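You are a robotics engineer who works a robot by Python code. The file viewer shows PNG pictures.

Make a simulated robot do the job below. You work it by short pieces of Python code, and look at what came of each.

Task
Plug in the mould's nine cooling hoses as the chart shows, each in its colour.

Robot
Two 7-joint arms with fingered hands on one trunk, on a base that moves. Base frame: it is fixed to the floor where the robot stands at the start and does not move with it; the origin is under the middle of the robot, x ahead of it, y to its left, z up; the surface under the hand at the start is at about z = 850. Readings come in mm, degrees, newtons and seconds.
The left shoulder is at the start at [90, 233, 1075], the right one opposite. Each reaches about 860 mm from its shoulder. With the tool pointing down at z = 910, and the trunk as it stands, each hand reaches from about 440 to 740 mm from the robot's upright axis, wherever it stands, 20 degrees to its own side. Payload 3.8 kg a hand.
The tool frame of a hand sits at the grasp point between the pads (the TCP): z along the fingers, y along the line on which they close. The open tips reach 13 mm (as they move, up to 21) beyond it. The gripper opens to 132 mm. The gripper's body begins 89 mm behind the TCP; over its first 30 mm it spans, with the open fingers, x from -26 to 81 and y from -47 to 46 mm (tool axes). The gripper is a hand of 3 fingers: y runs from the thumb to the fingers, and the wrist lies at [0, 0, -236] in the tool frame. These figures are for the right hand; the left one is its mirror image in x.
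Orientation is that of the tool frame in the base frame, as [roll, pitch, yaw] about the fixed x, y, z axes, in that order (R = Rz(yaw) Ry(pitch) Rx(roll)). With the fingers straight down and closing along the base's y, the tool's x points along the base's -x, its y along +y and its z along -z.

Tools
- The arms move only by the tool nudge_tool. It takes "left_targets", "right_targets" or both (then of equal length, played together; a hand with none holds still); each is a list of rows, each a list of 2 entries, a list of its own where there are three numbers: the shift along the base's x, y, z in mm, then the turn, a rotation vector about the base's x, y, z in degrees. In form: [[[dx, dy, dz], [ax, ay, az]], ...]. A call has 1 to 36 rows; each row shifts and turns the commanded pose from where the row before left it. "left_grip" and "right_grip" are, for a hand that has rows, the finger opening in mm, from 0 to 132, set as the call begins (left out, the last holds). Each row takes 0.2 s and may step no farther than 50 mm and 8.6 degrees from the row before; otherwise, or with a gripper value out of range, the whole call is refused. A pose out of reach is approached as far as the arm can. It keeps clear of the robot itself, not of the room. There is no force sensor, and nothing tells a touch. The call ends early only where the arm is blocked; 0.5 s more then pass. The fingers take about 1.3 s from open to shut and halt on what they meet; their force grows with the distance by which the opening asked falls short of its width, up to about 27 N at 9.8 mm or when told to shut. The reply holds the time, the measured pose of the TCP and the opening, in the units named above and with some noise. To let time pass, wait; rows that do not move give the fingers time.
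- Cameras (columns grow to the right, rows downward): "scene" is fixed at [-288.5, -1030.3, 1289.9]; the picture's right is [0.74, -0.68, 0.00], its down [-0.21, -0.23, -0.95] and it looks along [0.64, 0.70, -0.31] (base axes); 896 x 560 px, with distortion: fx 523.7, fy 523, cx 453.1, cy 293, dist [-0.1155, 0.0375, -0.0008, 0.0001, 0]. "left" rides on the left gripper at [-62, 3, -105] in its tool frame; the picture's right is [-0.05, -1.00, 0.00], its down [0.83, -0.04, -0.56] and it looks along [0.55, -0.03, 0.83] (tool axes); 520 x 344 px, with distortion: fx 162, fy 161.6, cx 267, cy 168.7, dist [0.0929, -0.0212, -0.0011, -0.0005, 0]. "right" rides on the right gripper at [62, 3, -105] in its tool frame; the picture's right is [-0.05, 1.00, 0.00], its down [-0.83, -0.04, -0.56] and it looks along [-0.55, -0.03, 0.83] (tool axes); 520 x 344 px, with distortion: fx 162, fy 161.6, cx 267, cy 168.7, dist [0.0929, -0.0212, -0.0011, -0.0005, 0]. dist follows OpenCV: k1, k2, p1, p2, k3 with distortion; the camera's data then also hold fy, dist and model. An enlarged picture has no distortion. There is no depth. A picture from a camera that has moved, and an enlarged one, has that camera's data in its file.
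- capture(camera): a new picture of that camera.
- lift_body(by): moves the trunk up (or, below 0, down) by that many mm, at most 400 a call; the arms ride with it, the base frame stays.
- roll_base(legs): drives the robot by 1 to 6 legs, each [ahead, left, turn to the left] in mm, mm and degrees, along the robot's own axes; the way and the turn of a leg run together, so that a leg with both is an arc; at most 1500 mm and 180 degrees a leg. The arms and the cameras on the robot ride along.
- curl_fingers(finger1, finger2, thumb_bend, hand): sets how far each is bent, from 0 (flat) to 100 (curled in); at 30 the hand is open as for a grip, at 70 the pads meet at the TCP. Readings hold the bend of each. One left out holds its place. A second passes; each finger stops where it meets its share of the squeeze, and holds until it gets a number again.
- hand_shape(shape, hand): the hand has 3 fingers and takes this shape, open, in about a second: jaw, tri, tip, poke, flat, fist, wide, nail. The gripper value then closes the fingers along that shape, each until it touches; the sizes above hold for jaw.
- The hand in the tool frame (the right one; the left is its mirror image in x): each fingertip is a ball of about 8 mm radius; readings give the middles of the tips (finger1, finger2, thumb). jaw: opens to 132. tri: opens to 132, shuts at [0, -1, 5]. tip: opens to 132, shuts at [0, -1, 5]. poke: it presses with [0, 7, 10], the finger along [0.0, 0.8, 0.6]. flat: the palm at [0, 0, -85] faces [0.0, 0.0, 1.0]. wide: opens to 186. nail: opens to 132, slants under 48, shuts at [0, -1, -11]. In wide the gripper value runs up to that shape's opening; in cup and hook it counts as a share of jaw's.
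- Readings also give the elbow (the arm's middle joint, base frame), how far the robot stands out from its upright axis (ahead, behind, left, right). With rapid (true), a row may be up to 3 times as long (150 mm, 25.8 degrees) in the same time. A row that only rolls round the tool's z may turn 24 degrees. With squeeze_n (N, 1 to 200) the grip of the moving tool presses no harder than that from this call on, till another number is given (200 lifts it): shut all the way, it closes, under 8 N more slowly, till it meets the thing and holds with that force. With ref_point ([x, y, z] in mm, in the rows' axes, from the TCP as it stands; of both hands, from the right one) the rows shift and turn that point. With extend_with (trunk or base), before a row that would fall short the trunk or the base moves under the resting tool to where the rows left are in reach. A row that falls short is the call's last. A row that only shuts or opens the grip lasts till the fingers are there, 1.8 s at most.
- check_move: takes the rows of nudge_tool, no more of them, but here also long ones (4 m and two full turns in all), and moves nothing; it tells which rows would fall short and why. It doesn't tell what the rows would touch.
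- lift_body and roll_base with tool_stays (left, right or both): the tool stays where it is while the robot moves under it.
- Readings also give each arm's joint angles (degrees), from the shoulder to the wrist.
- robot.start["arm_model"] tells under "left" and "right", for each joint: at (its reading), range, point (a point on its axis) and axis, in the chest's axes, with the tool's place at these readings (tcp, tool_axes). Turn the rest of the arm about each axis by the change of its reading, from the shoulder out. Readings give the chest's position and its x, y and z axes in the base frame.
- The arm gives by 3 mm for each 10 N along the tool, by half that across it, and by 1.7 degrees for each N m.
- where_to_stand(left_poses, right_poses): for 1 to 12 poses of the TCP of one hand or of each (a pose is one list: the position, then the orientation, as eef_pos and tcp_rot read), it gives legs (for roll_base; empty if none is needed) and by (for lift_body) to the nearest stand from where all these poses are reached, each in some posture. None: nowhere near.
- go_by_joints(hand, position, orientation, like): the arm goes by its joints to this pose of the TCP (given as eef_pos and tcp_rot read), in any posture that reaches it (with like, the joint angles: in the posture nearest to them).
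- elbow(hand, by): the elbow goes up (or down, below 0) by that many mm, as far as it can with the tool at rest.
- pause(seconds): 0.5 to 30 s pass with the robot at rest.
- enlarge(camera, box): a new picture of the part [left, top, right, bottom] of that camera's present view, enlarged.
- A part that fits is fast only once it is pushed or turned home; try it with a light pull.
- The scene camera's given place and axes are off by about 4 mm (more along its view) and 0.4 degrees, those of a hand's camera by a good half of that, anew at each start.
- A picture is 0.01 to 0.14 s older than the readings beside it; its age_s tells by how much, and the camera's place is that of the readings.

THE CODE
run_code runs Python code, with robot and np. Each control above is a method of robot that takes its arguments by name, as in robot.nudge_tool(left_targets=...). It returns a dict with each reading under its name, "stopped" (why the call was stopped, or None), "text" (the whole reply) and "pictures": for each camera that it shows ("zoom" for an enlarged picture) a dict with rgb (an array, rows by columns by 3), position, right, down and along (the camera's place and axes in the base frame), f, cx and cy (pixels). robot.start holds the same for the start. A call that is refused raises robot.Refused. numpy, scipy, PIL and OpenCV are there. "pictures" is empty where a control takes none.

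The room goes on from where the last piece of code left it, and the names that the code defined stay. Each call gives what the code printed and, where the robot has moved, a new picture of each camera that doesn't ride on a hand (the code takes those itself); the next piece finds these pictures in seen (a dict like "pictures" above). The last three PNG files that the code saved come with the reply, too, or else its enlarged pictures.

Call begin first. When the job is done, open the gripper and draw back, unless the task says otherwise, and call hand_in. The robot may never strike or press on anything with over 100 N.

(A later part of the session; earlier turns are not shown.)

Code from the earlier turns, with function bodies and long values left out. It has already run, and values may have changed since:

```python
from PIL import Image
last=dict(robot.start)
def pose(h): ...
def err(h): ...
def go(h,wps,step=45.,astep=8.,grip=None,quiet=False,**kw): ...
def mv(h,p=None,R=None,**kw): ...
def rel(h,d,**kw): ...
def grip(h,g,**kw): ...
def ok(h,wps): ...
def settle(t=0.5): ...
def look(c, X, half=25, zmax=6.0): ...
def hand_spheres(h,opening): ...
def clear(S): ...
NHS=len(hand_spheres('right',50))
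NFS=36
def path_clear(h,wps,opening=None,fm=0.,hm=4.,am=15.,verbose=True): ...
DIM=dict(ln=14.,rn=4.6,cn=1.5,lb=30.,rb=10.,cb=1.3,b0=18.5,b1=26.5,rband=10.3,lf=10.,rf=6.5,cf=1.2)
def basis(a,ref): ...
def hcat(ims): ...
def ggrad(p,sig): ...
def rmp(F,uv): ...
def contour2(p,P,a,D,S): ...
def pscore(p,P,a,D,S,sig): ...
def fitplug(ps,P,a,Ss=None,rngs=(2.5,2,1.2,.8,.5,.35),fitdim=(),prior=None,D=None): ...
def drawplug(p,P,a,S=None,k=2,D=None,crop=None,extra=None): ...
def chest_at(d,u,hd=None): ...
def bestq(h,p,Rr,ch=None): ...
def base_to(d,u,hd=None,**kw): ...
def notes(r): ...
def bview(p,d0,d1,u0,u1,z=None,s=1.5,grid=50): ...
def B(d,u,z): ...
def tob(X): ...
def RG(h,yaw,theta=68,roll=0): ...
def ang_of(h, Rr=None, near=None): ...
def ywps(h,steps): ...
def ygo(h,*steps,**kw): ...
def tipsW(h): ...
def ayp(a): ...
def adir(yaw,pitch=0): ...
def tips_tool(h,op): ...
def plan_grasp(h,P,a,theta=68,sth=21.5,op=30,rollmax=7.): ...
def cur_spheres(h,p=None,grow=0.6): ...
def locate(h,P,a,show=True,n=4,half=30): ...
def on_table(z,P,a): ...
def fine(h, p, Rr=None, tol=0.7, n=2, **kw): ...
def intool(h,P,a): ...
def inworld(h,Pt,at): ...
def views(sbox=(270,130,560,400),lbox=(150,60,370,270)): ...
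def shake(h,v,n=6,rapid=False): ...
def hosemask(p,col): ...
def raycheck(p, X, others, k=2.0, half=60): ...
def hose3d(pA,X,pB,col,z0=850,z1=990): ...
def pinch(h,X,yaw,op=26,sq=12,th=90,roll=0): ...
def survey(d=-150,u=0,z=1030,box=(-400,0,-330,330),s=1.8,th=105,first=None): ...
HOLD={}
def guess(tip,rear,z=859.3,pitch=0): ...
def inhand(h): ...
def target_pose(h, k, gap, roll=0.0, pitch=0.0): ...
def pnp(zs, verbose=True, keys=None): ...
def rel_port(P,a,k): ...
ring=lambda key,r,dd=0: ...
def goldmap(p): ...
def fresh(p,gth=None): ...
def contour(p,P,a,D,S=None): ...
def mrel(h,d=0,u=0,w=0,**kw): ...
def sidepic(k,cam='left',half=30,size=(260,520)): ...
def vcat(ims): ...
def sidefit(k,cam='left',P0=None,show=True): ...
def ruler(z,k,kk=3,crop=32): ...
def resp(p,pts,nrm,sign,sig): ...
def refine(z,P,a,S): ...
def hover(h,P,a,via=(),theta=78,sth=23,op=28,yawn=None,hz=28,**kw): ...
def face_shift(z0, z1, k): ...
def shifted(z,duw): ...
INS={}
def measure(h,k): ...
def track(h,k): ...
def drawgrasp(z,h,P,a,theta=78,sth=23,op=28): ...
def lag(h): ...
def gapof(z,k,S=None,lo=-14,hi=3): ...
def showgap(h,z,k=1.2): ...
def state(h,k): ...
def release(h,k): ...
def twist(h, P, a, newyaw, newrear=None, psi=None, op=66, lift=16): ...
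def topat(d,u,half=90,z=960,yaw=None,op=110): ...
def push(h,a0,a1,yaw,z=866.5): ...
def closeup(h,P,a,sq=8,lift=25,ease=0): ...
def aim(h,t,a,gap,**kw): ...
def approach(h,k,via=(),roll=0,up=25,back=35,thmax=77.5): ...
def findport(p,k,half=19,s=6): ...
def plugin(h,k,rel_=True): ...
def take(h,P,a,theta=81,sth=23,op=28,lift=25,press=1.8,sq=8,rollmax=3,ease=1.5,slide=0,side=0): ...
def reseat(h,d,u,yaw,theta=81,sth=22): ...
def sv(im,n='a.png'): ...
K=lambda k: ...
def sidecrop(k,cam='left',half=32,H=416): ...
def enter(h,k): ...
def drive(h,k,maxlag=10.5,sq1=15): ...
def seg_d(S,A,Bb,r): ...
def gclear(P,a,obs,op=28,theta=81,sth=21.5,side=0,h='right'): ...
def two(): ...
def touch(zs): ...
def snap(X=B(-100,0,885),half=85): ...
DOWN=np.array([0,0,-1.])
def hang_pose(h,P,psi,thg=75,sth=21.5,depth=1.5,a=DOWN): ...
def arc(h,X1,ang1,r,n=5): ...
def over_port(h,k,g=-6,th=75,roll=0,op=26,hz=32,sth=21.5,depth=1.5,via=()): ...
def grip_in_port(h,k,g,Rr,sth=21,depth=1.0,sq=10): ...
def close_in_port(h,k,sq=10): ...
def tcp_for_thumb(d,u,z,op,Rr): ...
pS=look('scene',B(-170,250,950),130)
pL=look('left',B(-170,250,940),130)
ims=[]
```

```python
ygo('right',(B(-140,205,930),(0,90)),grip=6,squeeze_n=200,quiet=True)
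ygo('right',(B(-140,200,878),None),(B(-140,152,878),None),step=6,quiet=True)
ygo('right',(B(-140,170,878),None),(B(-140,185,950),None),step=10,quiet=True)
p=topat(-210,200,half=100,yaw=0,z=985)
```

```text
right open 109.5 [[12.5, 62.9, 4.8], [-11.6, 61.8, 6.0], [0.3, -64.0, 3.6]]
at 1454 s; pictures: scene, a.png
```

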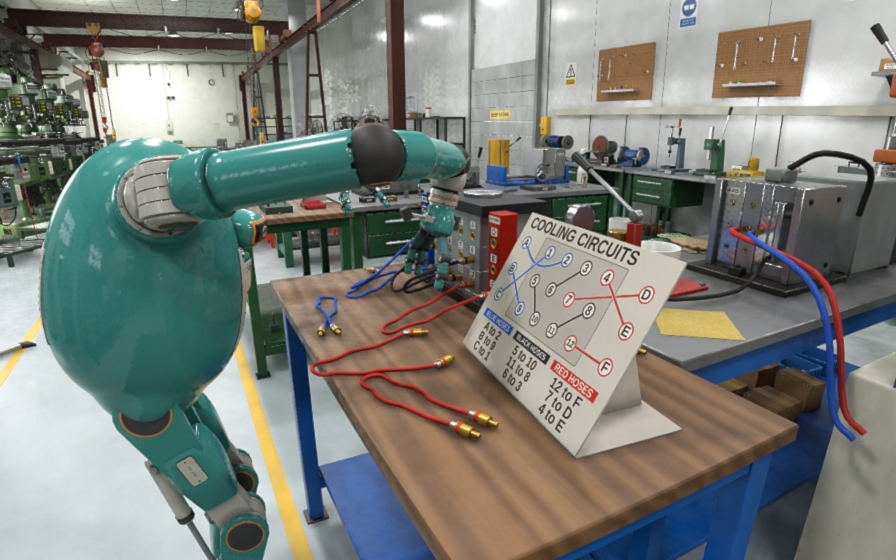

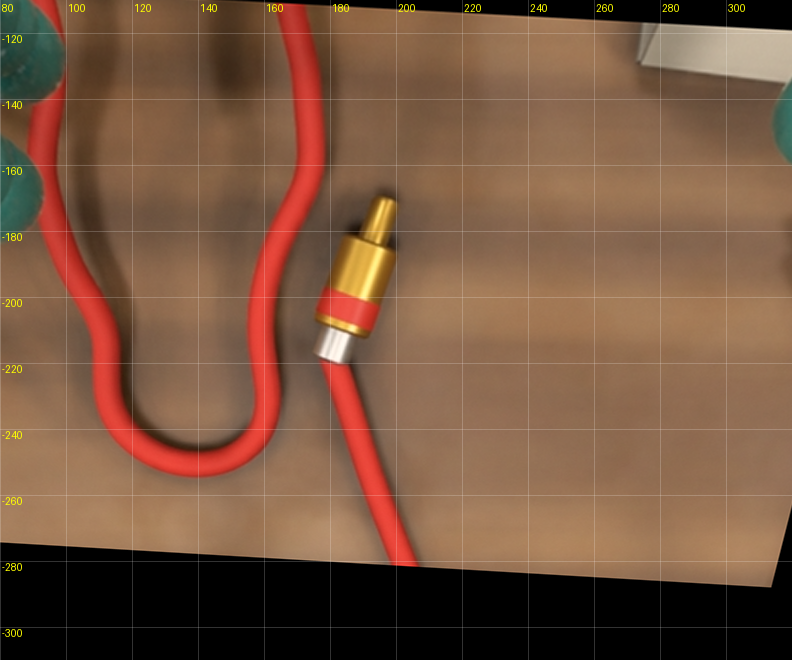

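```python
P,a=guess((-170,197),(-218.5,180))
P,a,im=hover('right',P,a,theta=82,hz=30,op=36)
zo,pg,ang=plan_grasp('right',P,a,82,21,36,4); lf=adir(ang[0]+90); Rr=RG('right',*ang)
p1=pg-11.5*lf
mv('right',p1+[0,0,20],Rr,step=10,quiet=True); e=np.clip(err('right')[0],-4,4)
mv('right',p1-e+[0,0,1.5],step=3,quiet=True); print(err('right')[0]-e); z1=look('right',P-15*a,40)
mv('right',p1-e+[0,0,1.5]-26*lf,step=4,quiet=True); z2=look('right',P-15*a-26*lf,40)
mv('right',p1-e+[0,0,1.5]-20*lf,step=3,quiet=True); settle(); z3=look('right',P-15*a-26*lf,40)
sv(hcat([Image.fromarray(z['rgb']).rotate(180) for z in (z1,z2,z3)]))
```

```text
plug [-182.2  193.1  856.7] [-19.6   1.6] scores [0.281, 0.281, 0.281, 0.281]
on table [-184.2  192.4  860. ] -0.0253 q [93.1, 64.0, -90.6, 113.3, 82.1, -67.7, 0.6]
[0.2 0.7 0.3]
at 1462 s; pictures: scene, a.png
```

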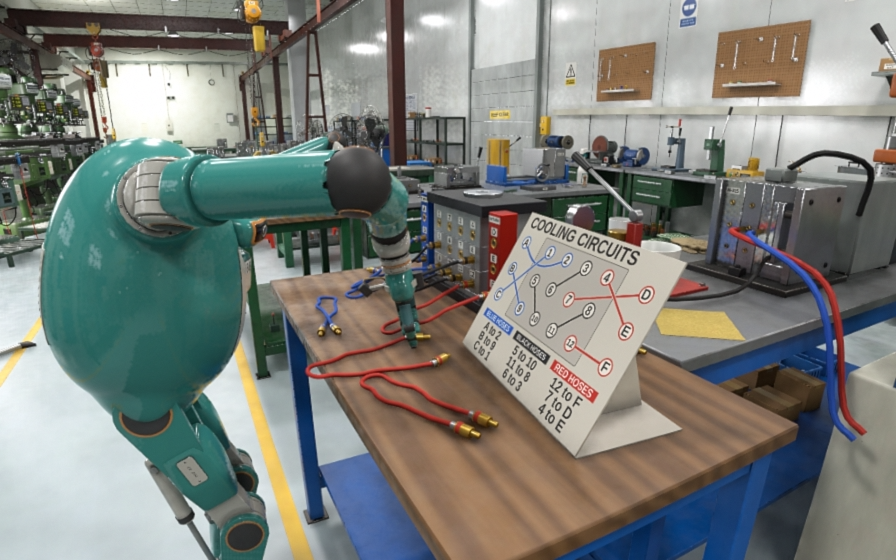

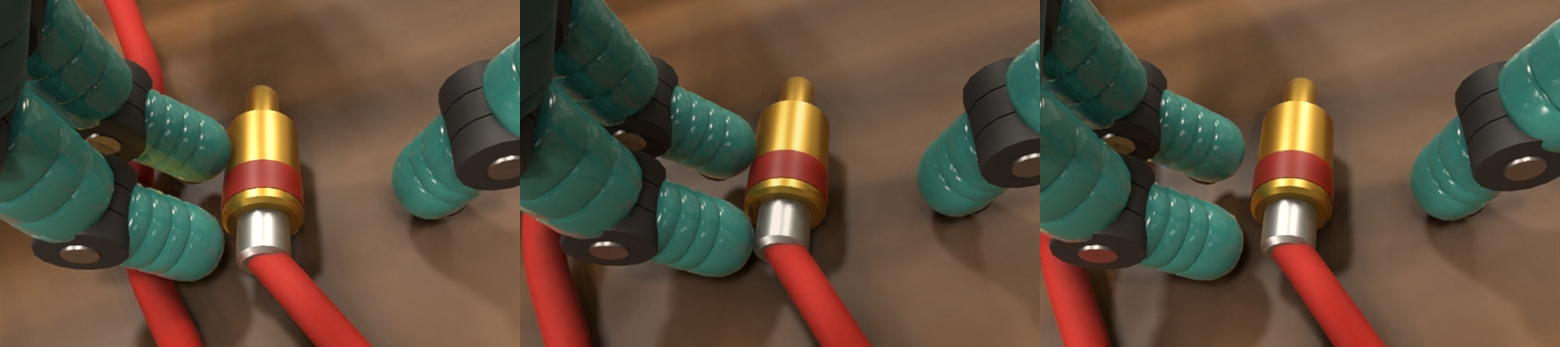

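```python
rel('right',[0,0,24],step=8,quiet=True,grip=26); settle()
P,a,im,z=locate('right',P-28*lf,a); P,t=on_table(z,P,a); print(tob(P),t)
im2=take('right',P,a,theta=82,sth=21,op=26,press=1.3,ease=0.7,sq=9,rollmax=4); sv(im2,'b.png')
if 9.5<last['right_opening']<18:
    im=approach('right','E',via=[(B(-170,205,935),(-5,80))],up=-5,back=35,thmax=77); sv(im)
```

```text
plug [-189.1  218.7  856.7] [-24.9   1.3] scores [0.287, 0.287, 0.287, 0.287]
[-191.3  218.2  859.9] -0.025288649653452972
standing [ 0.3 -0.2  0.6]
zo 2.1 ang [-24.9  82.    4. ] at [ 0.9 -1.3  0.7] cmd [-0.3  0.2 -1.9] tips z [861.2 863.8 860.9]
plug [-189.6  218.6  858.2] [-24.8   0.8] scores [0.276]
plug moved 0.8
right open 12.3 [[11.8, 11.4, 5.3], [-12.2, 14.3, 4.2], [0.1, -15.5, 4.5]]
settled 12.6 [[11.8, 11.4, 5.3], [-12.2, 14.3, 4.2], [0.1, -15.5, 4.5]] [860.1 864.8 860.8]
lifted 12.0 [[11.8, 11.4, 5.3], [-12.1, 13.7, 5.7], [0.1, -15.5, 4.5]]
plug [-189.3  220.6  877.9] [-27.5  -3.5] scores [0.28, 0.28, 0.28]
in hand P [-21.1  -1.1  15.9] theta 78.6 side -3.1 s [35.  11.7 22.3] rad [11.4 16.5 17.1] lat [20.1 30.  24.2]
q [100.3, 54.4, -86.2, 81.8, 92.6, -72.9, -44.3] 12.0 pitch 1.6
tip [-28.6   1.7   3.1] ang [0.  1.7] port off [-0.3  0.9] score 0.265 theta 78.8 s [32.8  9.4 20. ]
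tip [-19.    0.2  -0.8] ang [0.2 1.7] port off [-0.6  0.1] score 0.279 theta 78.7 s [34.6 11.2 21.9]
at 1476 s; pictures: scene, b.png, a.png
```

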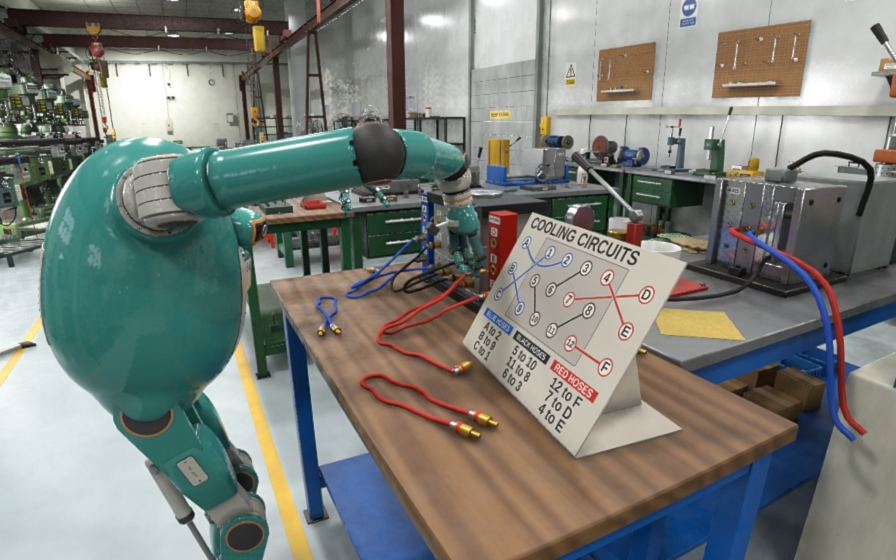

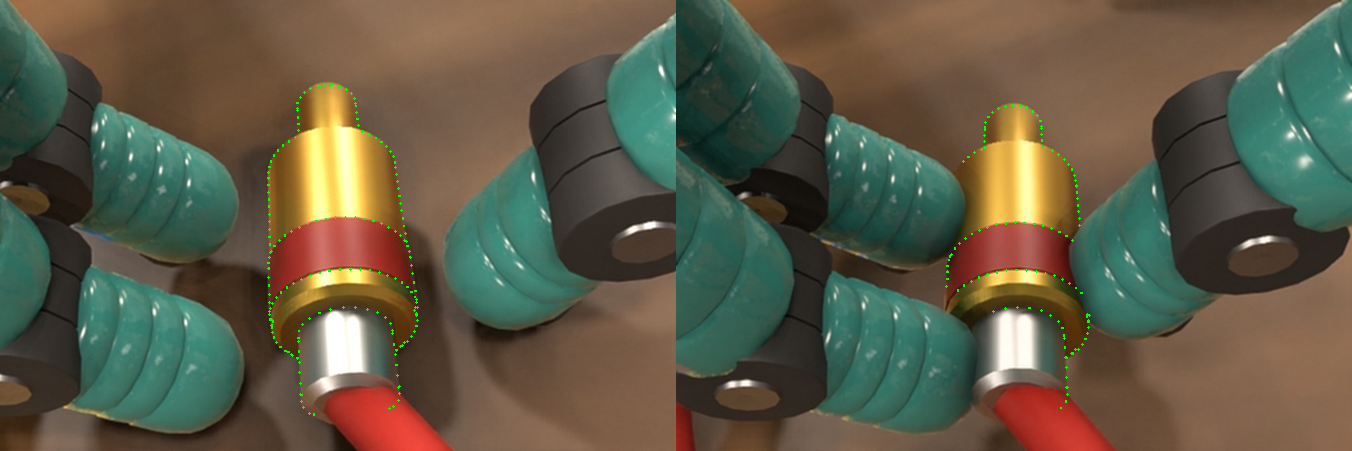

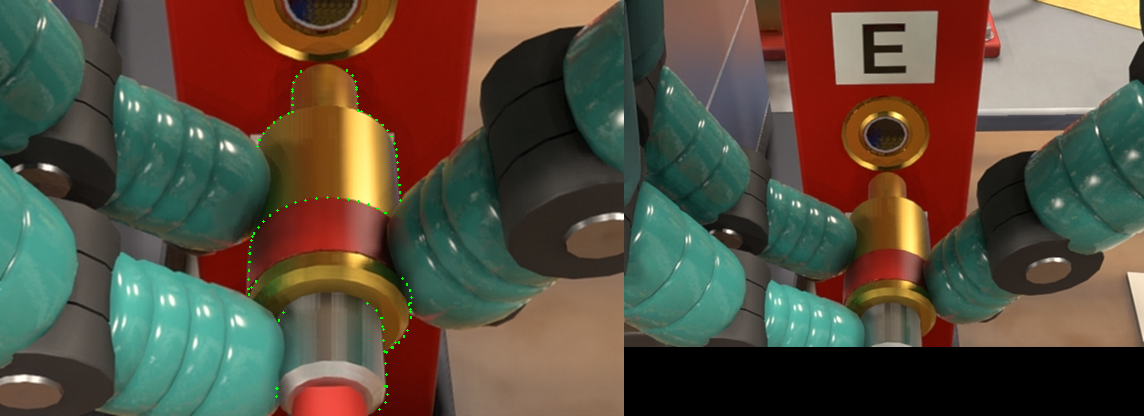

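```python
im=plugin('right','E'); sv(im,'b.png')
if INS['g']>-2:
    ygo('right',(B(-120,200,1060),(0,85)),quiet=True)
    p=topat(-230,340,half=130,yaw=0,z=1030)
```

```text
track tip [-4.2 -0.3  1.5] ang [0.2 1.8] match 0.98
track tip [-3.9 -0.3 -0.3] ang [0.1 1.9] match 0.98
track tip [ 5.8 -0.7  0.4] ang [0.3 1.6] match 0.96
  gap -9.5 tilt [-1.2  1.5] 0.225 lag [ 0.8 -0.1  0.1] open 11.9
track tip [ 8.9 -0.6  0.4] ang [0.3 1.4] match 0.94
  gap -7.1 tilt [-1.4  3.4] 0.222 lag [ 3.1 -0.2  1.1] open 11.7
right open 11.4 [[12.3, 13.3, 4.5], [-12.3, 13.3, 4.9], [0.0, -14.1, 4.3]]
track tip [11.9 -0.7 -0.4] ang [0.4 1.2] match 0.87
  gap -4.4 tilt [-1.9  2.4] 0.238 lag [ 4.7 -0.2  0. ] open 11.1
right open 12.3 [[12.3, 13.3, 4.5], [-12.6, 12.1, 5.6], [0.1, -12.5, 3.0]]
track tip [14.2 -0.5  0.9] ang [0.5 1.2] match 0.8
  gap -1.0 tilt [-0.7  0.6] 0.241 lag [ 3.4  0.2 -0.5] open 12.4
track tip [14.6 -0.4  1.2] ang [0.6 1.1] match 0.8
  gap -0.7 tilt [-0.5 -0.3] 0.248 lag [ 5.   0.2 -0.6] open 12.4
track tip [14.5 -0.3  1.6] ang [0.3 2. ] match 0.82
  gap 0.5 tilt [ 0.2 -0.1] 0.243 lag [-2.8  0.  -2.1] open 10.5
pull: moved [-0.7  0.3  1.1]
right open 27.7 [[11.7, 23.3, 4.6], [-11.8, 21.4, 5.8], [-0.1, -21.7, 3.9]]
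SEATED gap -0.6 [-0.6  0.8] 0.244 match 0.9
right open 109.6 [[12.0, 61.9, 5.2], [-12.1, 63.4, 4.5], [-0.8, -63.9, 3.8]]
at 1493 s; pictures: scene, b.png, a.png
```

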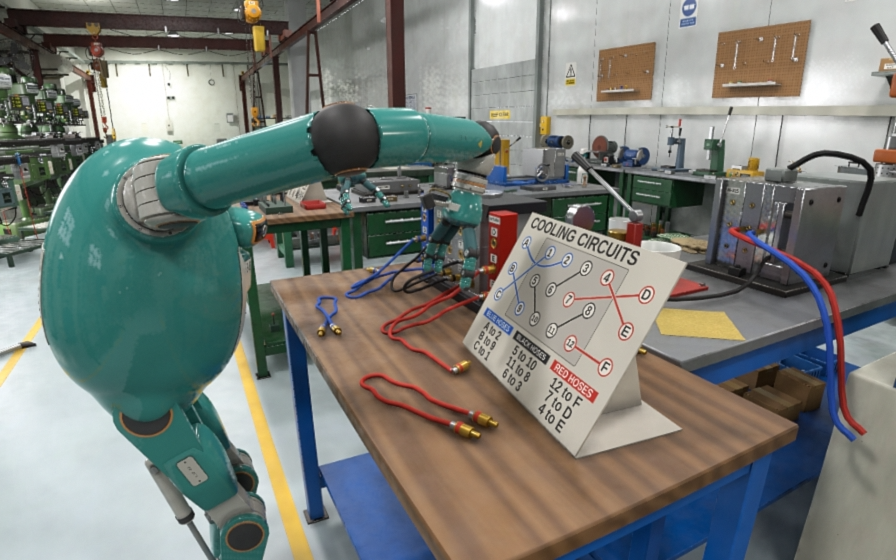

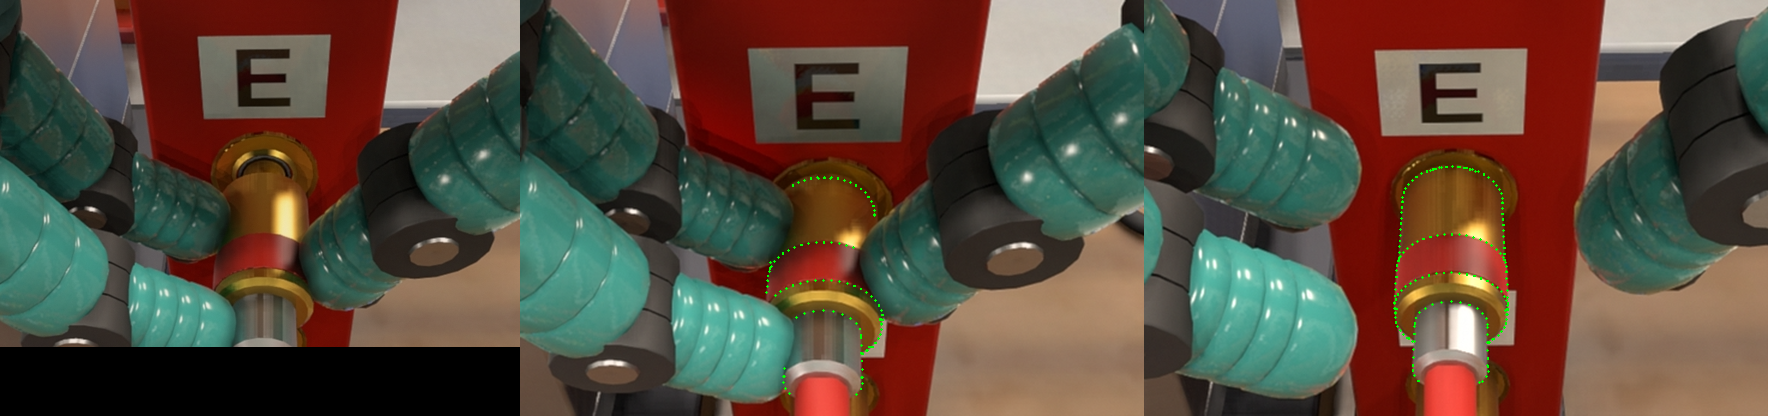

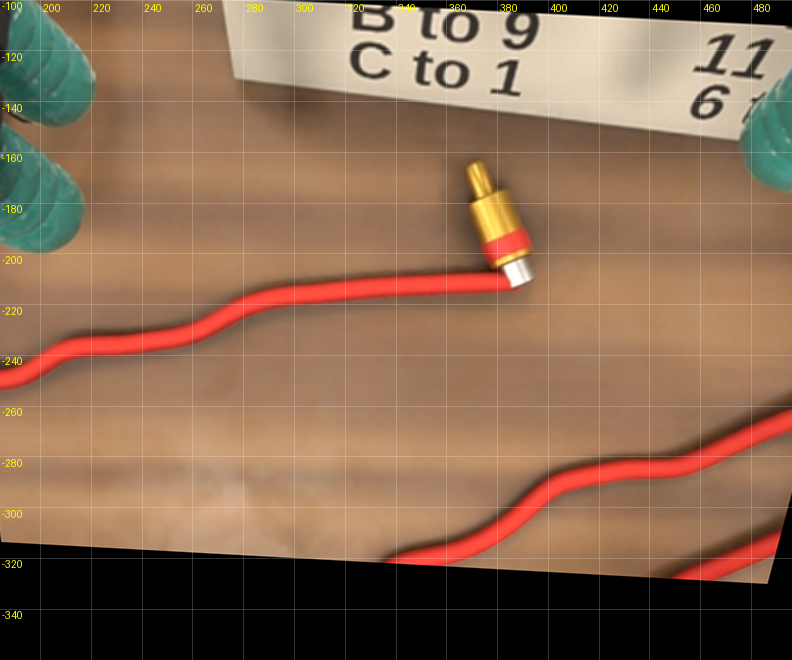

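```python
P,a=guess((-165,372),(-211,389))
ygo('right',(B(-195,380,935),(20,90)),quiet=True,grip=66); settle()
P,a,im0,z=locate('right',P,a); P,t=on_table(z,P,a); print(tob(P),t,ayp(a))
r=twist('right',P,a,-42,(-222,345),psi=-70,lift=14,op=64)
if r is not None:
    P,a,im=r; im.save('b.png'); p=topat(-210,350,half=80,yaw=-40)
```

```text
plug [-175.   376.   856.8] [22.7  1. ] scores [0.275, 0.275, 0.275, 0.275]
[-176.   376.2  859.7] -0.015943269746890327 (np.float64(22.686350913430203), np.float64(0.9717782252777539))
CLEARANCE {'finger': (-6.4, 'chart'), 'hand': (50.3, 'chart'), 'arm': (143.1, 'chart')}
at 1498 s; pictures: scene, 2539_zoom.png
```

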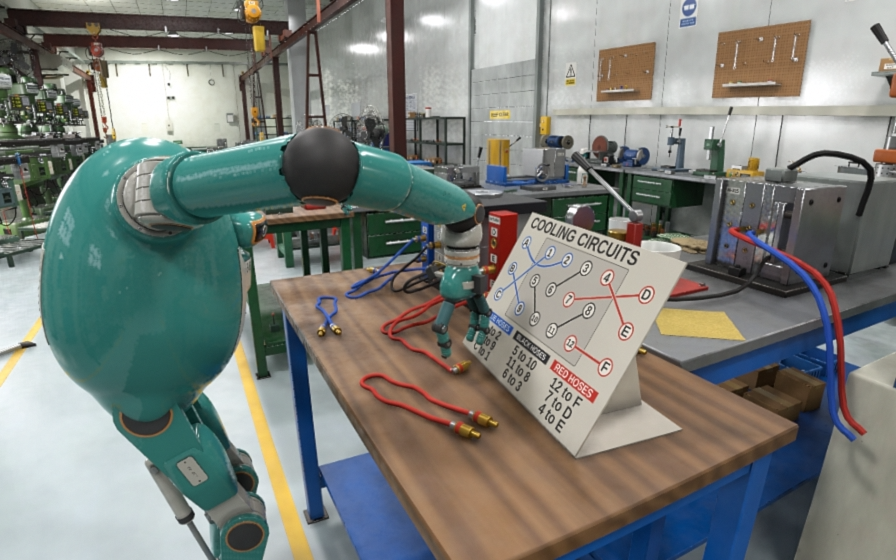

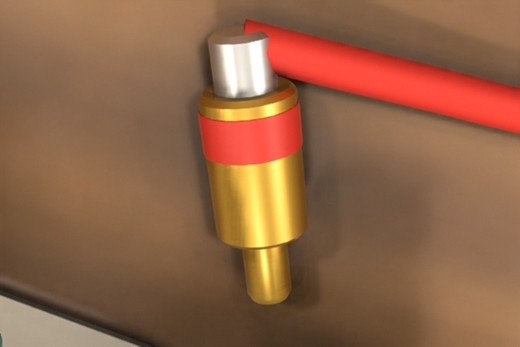

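```python
ygo('right',(B(-215,350,930),(-88,90)),quiet=True,grip=24)
im=pinch('right',B(-212,350,858),-88,op=24,sq=10)
print(last['right_opening'],last['right_fingertips'])
ygo('right',(B(-235,315,888),(-70,90)),(B(-262,280,872),(-55,90)),step=8,quiet=True)
z=look('right',B(-225,320,860),60); sv(hcat([im,Image.fromarray(z['rgb']).rotate(180)]))
```

```text
right open 0.2 [[12.5, 7.5, 7.5], [-12.6, 9.5, 6.4], [-0.2, -13.1, 6.2]]
0.2 [[11.9, 6.9, 7.2], [-11.9, 8.0, 6.6], [-0.8, -11.5, 6.1]]
at 1508 s; pictures: scene, a.png
```

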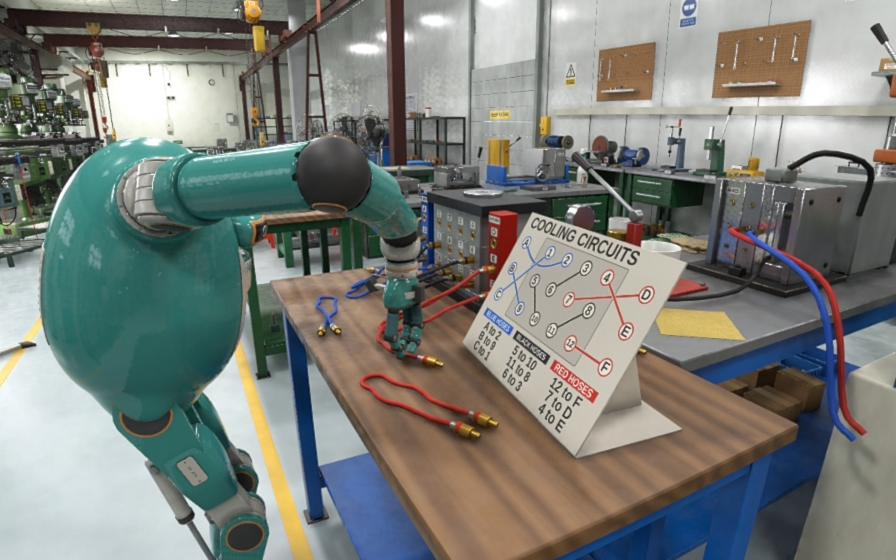

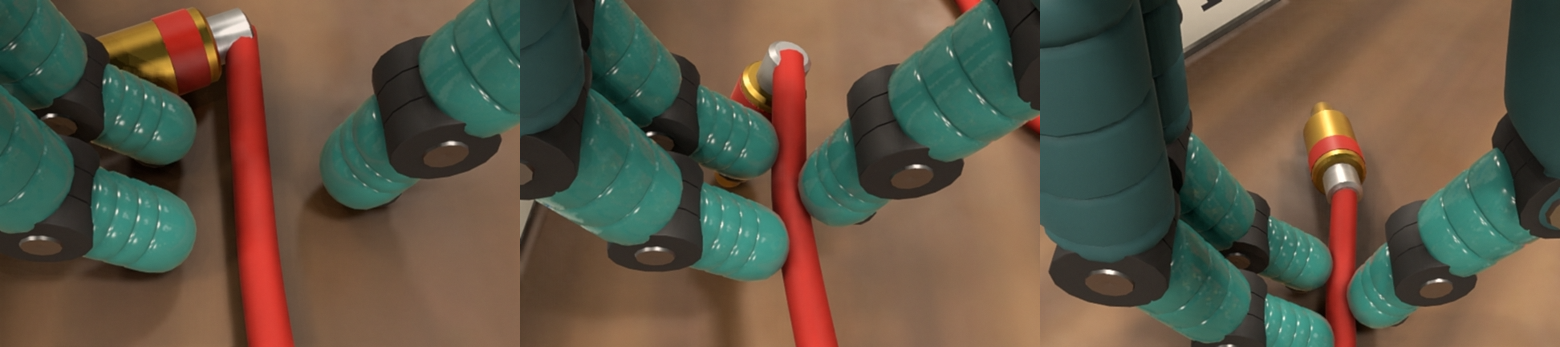

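```python
ygo('right',(B(-262,280,866),(-62,90)),step=4,quiet=True,fm=-2)
grip('right',30,squeeze_n=200); rel('right',[0,0,45],step=12,quiet=True)
p=topat(-235,320,half=90,yaw=-55,z=965)
```

```text
right open 34.1 [[12.9, 24.6, 5.0], [-11.6, 22.7, 4.7], [0.3, -24.2, 4.8]]
right open 108.8 [[11.8, 62.8, 5.2], [-12.1, 62.7, 6.1], [0.0, -65.4, 4.2]]
at 1514 s; pictures: scene, a.png
```

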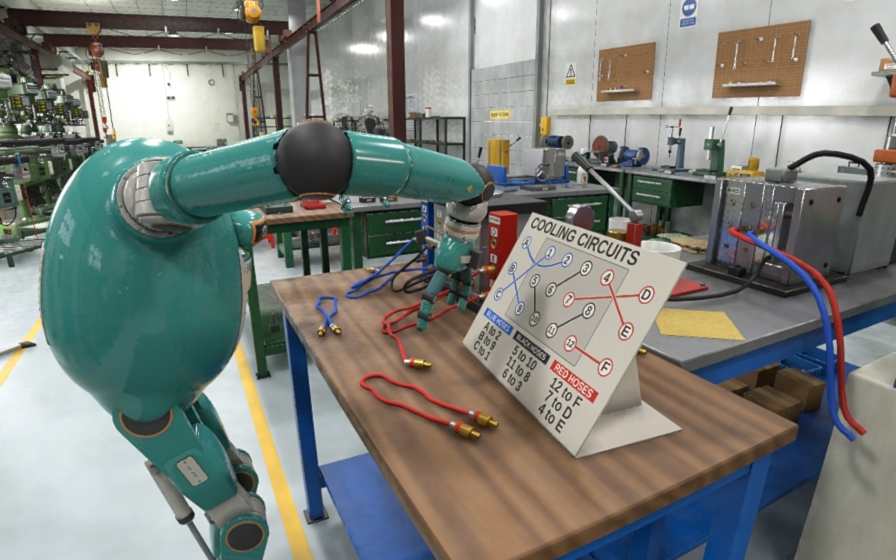

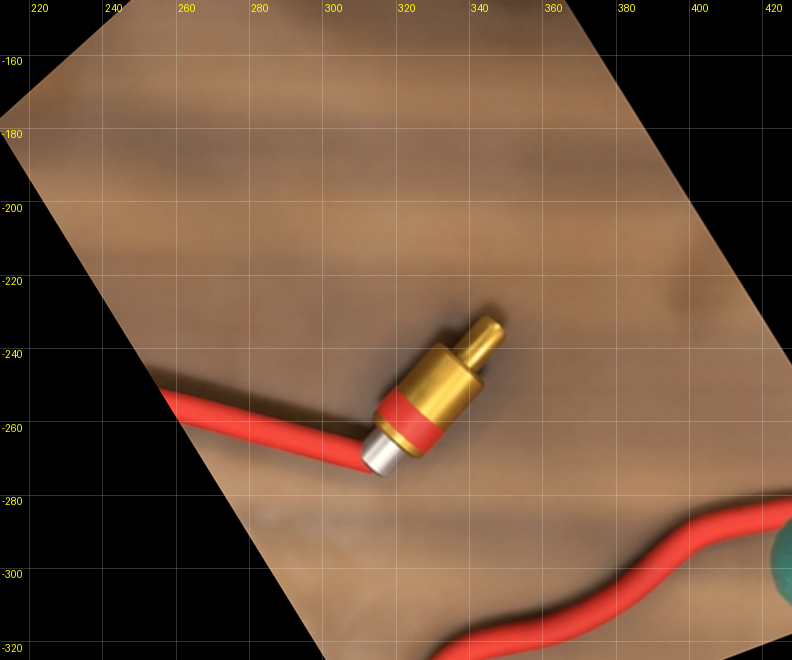

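```python
P,a=guess((-233,347),(-272,313))
P,a,im=hover('right',P,a,theta=82,hz=30,op=24)
im2=take('right',P,a,theta=82,sth=20.5,op=24,press=1.3,ease=0.7,sq=9,rollmax=4); sv(im2,'b.png')
def home_clear(h,k,pitch,roll=0):
    p,Rr=target_pose(h,k,-14,roll,pitch); H=hand_spheres(h,12); S=np.c_[p+H[:,:3]@Rr.T,H[:,3]]
    return {nm:{kk:(round(float(d),1),int(i)) for kk,(d,i) in clear(S[sl]).items() if d<12} for nm,sl in(('finger',slice(0,NFS)),('hand',slice(NFS,NHS)))}
if 9.5<last['right_opening']<18:
    print(home_clear('right','4',3))
    im=approach('right','4',via=[(B(-225,300,930),(-50,80)),(B(-160,220,1020),(-35,78))],up=5,back=40,thmax=75.5); sv(im)
```

```text
plug [-243.3  338.3  856.9] [-41.9   1.4] scores [0.294, 0.294, 0.294, 0.294]
on table [-244.8  337.1  859.9] -0.0229 q [86.2, 87.9, -90.9, 124.6, 79.4, -64.5, 10.0]
standing [ 1.3 -2.1 -0.2]
zo 2.1 ang [-41.9  82.    4. ] at [1.2 0.3 0.7] cmd [-1.3  2.1 -1.1] tips z [861.4 864.4 860.6]
plug [-241.7  339.   856.8] [-41.9   0.5] scores [0.291]
plug moved 2.0
right open 15.1 [[11.4, 12.4, 5.6], [-11.0, 17.2, 4.8], [-0.7, -17.2, 4.4]]
settled 13.5 [[12.3, 10.9, 5.9], [-11.5, 15.6, 4.5], [0.1, -16.9, 2.9]] [858.3 863.3 860.9]
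lifted 12.2 [[12.3, 10.9, 5.9], [-11.5, 12.8, 5.3], [0.1, -16.9, 2.9]]
plug [-243.8  338.   876.9] [-36.4  -3.2] scores [0.264, 0.264, 0.264]
in hand P [-21.   -1.7  15.3] theta 78.6 side 5.0 s [33.2 10.  24.4] rad [15.8 17.3 15.4] lat [ 9.5 27.2 31.1]
{'finger': {'body': (0.7, 12), 'top': (-3.0, 19)}, 'hand': {}}
q [107.4, 42.1, -82.3, 75.6, 91.9, -81.3, -28.7] 0.0 pitch 3.1
LOST
at 1529 s; pictures: scene, b.png
```

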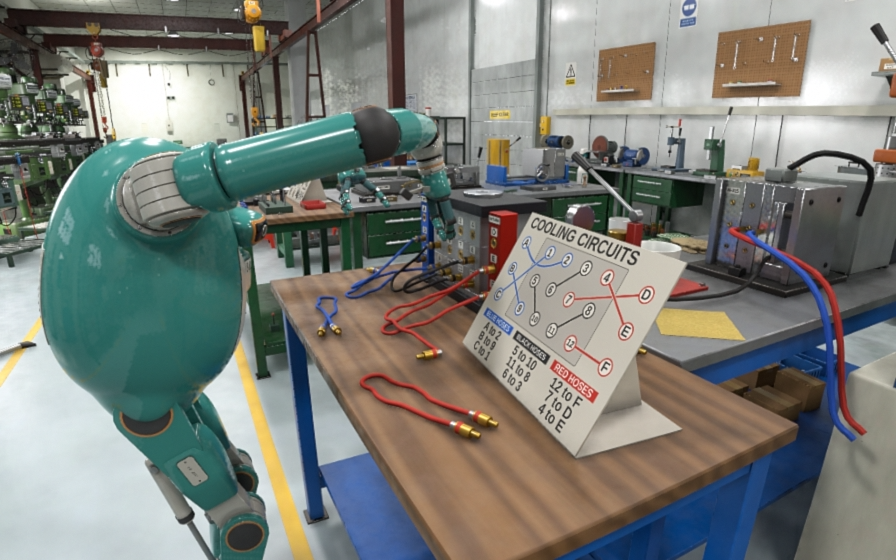

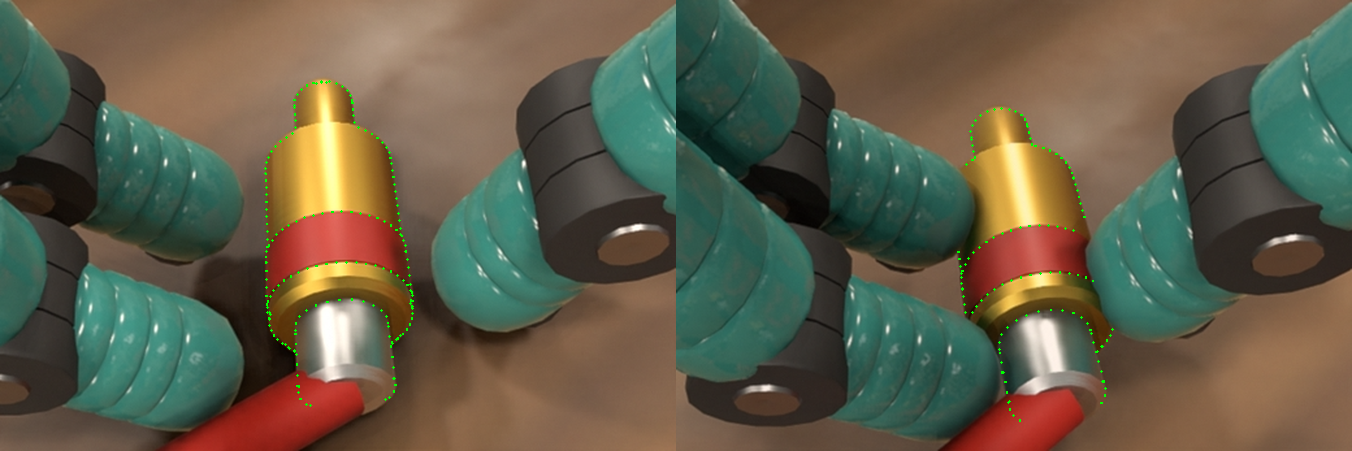

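```python
ygo('right',(B(-200,150,1080),(0,85)),(B(-260,230,1060),(0,90)),quiet=True,grip=60,squeeze_n=200)
ygo('left',(B(-260,-300,1090),(-55,65,0)),quiet=True,grip=60)
base_to(-650,140)
p=topat(-230,270,half=130,yaw=0,z=1030)
```

```text
base [-649.6  134. ] -15.4 [449.0, 280.0, 620.0, 548.0]
right open 110.6 [[12.1, 62.6, 5.4], [-12.1, 62.7, 6.0], [-0.2, -63.8, 4.4]]
at 1538 s; pictures: scene, a.png
```

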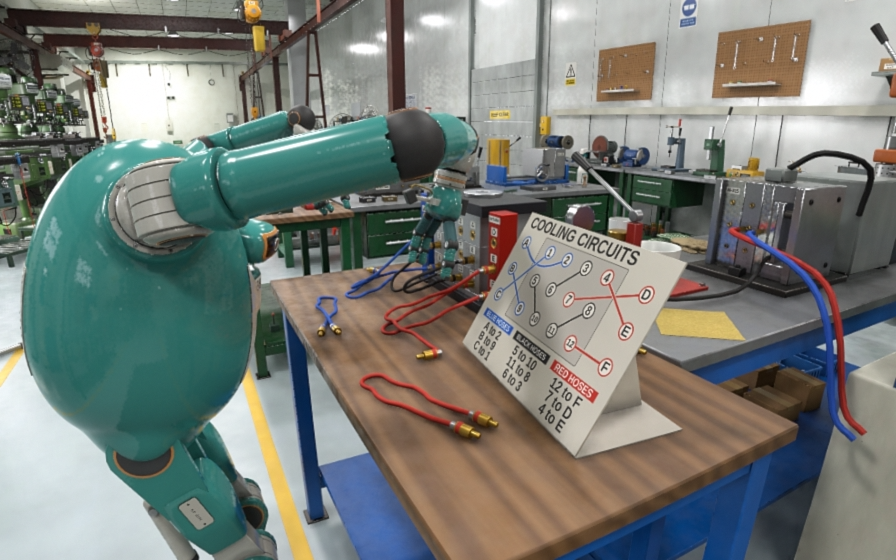

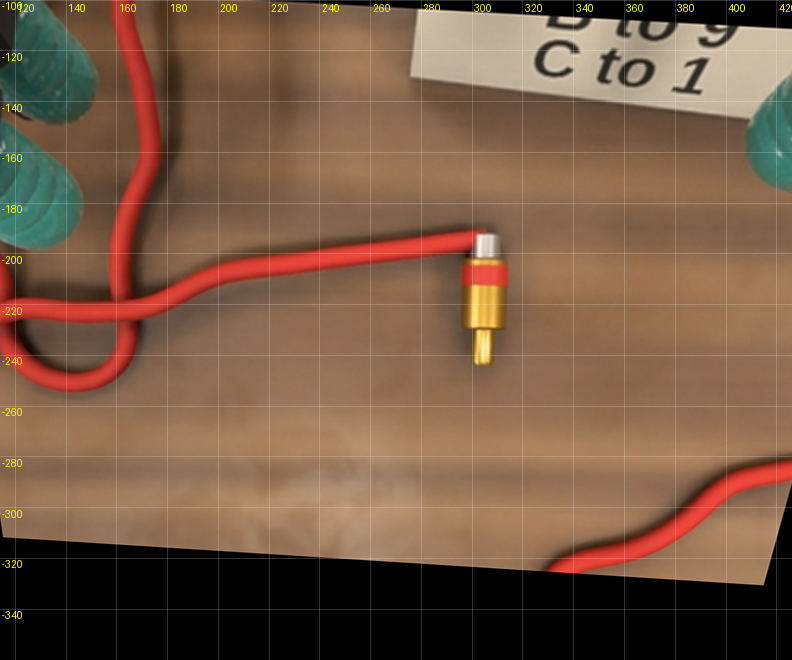

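```python
ygo('right',(B(-290,520,1040),(-60,95)),quiet=True,grip=40)
ygo('left',(B(-230,100,1040),(-70,80,0)),(B(-201,245,940),(-82,88,0)),quiet=True,grip=24)
im=pinch('left',B(-201,247,859),-82,op=24,sq=12,th=89)
print(last['left_opening'],last['left_fingertips'],last['left_joint angles'])
ygo('left',(B(-225,215,965),(-95,80,0)),step=10,quiet=True); settle(1.5)
ims=[]; snap(B(-225,250,930),90)
sv(hcat([im]+ims))
```

```text
left open 11.2 [[-11.4, 14.4, 5.0], [11.7, 13.4, 4.9], [0.3, -13.8, 3.2]]
0.1 [[-12.3, 8.2, 6.8], [12.0, 8.1, 5.8], [-0.3, -13.5, 5.5]] [89.5, 11.7, -65.8, 70.9, 76.8, -92.3, -96.7]
at 1553 s; pictures: scene, a.png
```

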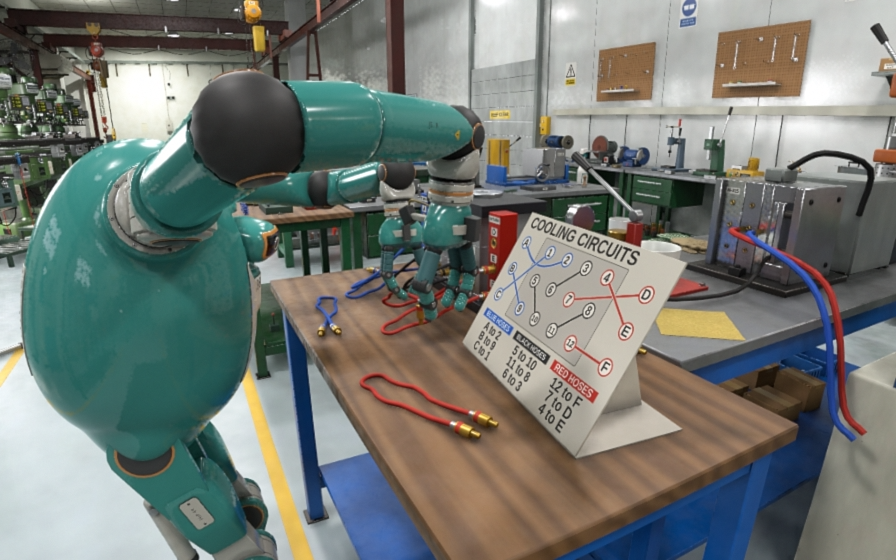

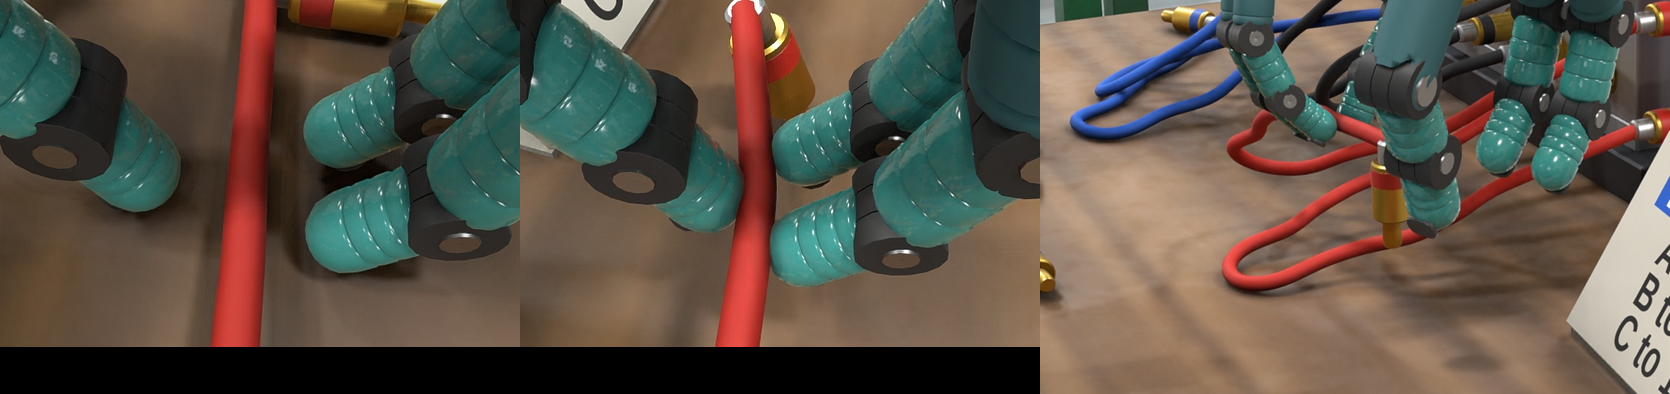

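```python
def findplug(h,P,a,half=45,rad=(12,12),n=1):
    z=look(h,P-12*a,half); S=cur_spheres(h); e1,e2=basis(a,z['position']-P); c=[]
    for i in np.arange(-rad[0],rad[0]+1,2.):
        for j in np.arange(-rad[1],rad[1]+1,2.):
            Q=P+i*e2+j*a; c.append((pscore(z,Q,a,DIM,S,2.5),Q))
    c.sort(key=lambda t:-t[0]); res=[]
    for s,Q in c[:4]:
        P2,a2=fitplug([z],Q,a,Ss=[S],rngs=(5,4,3,2,1.2,.8,.5,.35)); res.append((pscore(z,P2,a2,DIM,S,1.0),P2,a2))
    res.sort(key=lambda t:-t[0]); sc,P2,a2=res[0]; print('plug',tob(P2),a2.round(2),[round(float(r[0]),3) for r in res])
    return P2-0.02*(P2-z['position']),a2,drawplug(z,P2,a2,S,k=1.3).rotate(180),sc
def side_pre(P0,psi,thg,via=()):
    pg,Rg=hang_pose('right',P0,psi,thg=thg)
    if not ygo('right',*via,(pg-Rg[:,2]*75,(psi,thg+90)),grip=34,squeeze_n=200): return None
    settle(); return findplug('right',P0,DOWN)
import time; t0=time.time()
pl_,Rl_=pose('left'); P0=pl_+Rl_@[0,0,5]+56*adir(-95)+[0,0,-40]
r=side_pre(P0,-100,70,via=[(B(-270,430,1000),(-95,130))]); print(time.time()-t0,tob(P0))
if r: P,a,im,sc=r; sv(im)
```

```text
right [ 265.6 -346.7  967.2] [180.  -69.8  65.1] e [1.4 0.5 0.8] [-0.2  0.1  0. ] open 33.7 q [40.7, 86.5, -51.1, 108.0, 163.6, -44.1, -9.3]
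plug [-218.8  270.2  923.4] [-0. -0. -1.] [0.285, 0.285, 0.284, 0.284]
15.431528806686401 [-230.6  270.8  918.4]
at 1557 s; pictures: scene, a.png
```

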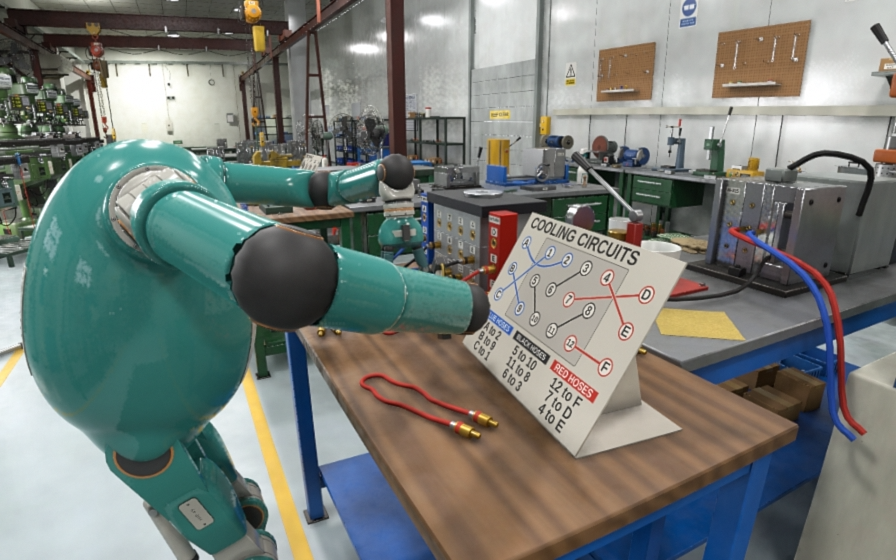

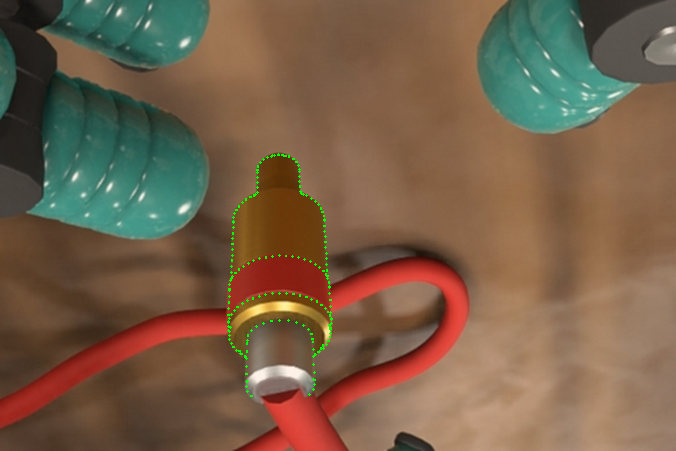

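```python
def side_take(P,psi,thg,depth=1.0,sq=12,sth=21.5):
    h='right'; pg,Rg=hang_pose(h,P,psi,thg,sth,depth)
    if not (ok(h,[(pg-Rg[:,2]*30,Rg),(pg,Rg)]) and path_clear(h,[(pg-Rg[:,2]*30,Rg),(pg,Rg)],30,2,5,12)): return None
    go(h,[(pg-Rg[:,2]*28,Rg)],step=12,astep=4,grip=30,quiet=True); settle()
    P,a,im,z=locate(h,P,DOWN,n=3); P=P-0.02*(P-z['position'])
    pg,Rg=hang_pose(h,P,psi,thg,sth,depth); e=np.clip(err(h)[0],-4,4)
    mv(h,pg-e-Rg[:,2]*8,Rg,step=6,quiet=True); settle()
    for i in range(3):
        P,a,im,z=locate(h,P,DOWN,n=2); Pu=P; P=P-0.02*(P-z['position'])
        pg,_=hang_pose(h,P,psi,thg,sth,depth); dp=pg-pose(h)[0]; print(' off',(dp@Rg).round(1))
        if np.linalg.norm(dp)<1.2: break
        if np.linalg.norm(dp)>14: print('NOT CLOSING'); return im
        rel(h,dp,step=4,quiet=True); settle()
    HOLD[h]=intool(h,Pu,a); grip(h,0,squeeze_n=sq); settle(0.7); print(last[h+'_opening'],last[h+'_fingertips'],last[h+'_joint angles'])
    return hcat([im,inhand(h)])
im=side_take(P,-114,70); sv(im)
```

```text
plug [-218.7  270.6  925.2] [-126.6  -89.1] scores [0.283, 0.283, 0.283]
plug [-218.4  270.4  925. ] [-103.5  -89.5] scores [0.262, 0.262]
 off [-1.3  1.1  8.1]
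plug [-218.9  272.7  925.3] [-119.2  -89.2] scores [0.269, 0.269]
 off [ 0.6 -0.3 -3.2]
plug [-217.8  271.2  924.9] [-98.1 -89.3] scores [0.264, 0.264]
 off [0.1 1.1 3.1]
in hand P [-20.4  -0.6  14.3] theta 70.4 side 0.2 s [34.3 10.  22.3] rad [24.4 24.  23.1] lat [-5.3 11.4  6.8]
right open 12.2 [[12.9, 11.1, 5.9], [-13.2, 14.7, 5.0], [0.1, -17.4, 4.0]]
10.9 [[11.5, 10.7, 4.4], [-13.2, 14.7, 5.0], [0.4, -13.6, 3.8]] [38.7, 78.7, -50.1, 119.0, 141.3, -17.1, 14.8]
plug [-218.6  271.6  924.3] [-173.5  -86.5] scores [0.272, 0.272, 0.272]
in hand P [-21.4  -0.7  13.6] theta 71.5 side -3.1 s [34.6 11.3 23. ] rad [ 9.8 15.9 14.3] lat [-10.3  20.4   9.4]
at 1568 s; pictures: scene, a.png
```

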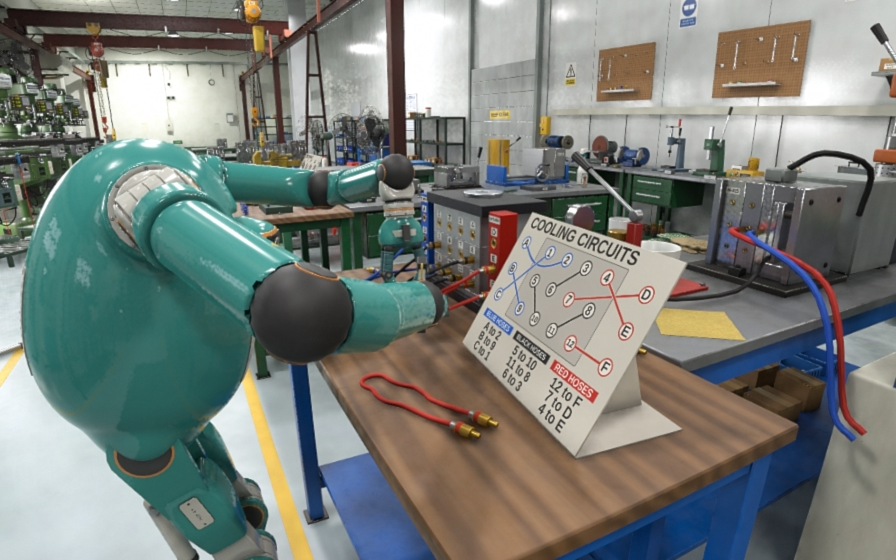

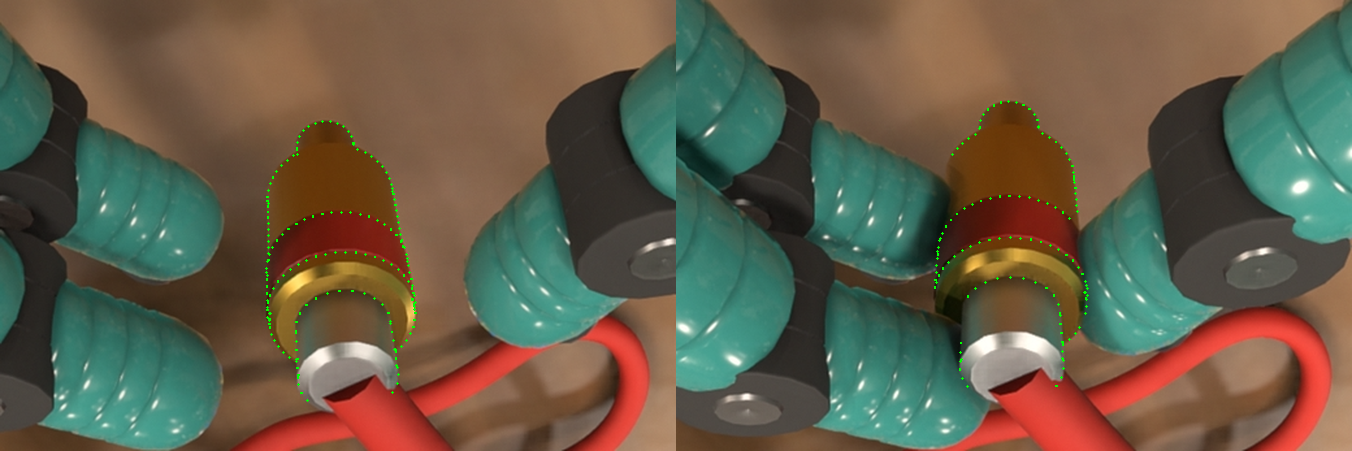

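```python
import inspect
a=robot.capture(camera='left')['pictures']['left']; b=robot.capture(camera='right')['pictures']['right']; c=robot.capture(camera='scene')['pictures']['scene']
sv(hcat([Image.fromarray(a['rgb']).rotate(180).resize((1040,688)),Image.fromarray(b['rgb']).rotate(180).resize((1040,688))]),'a.png')
ims=[]; snap(B(-150,150,950),260); sv(ims[0],'b.png')
print(tob(pose('left')[0]),tob(pose('right')[0]),last['left_opening'],last['right_opening'])
```

```text
[-225.3  214.7  962.8] [-220.   276.8  949. ] 0.1 10.9
at 1568 s; pictures: a.png, b.png
```

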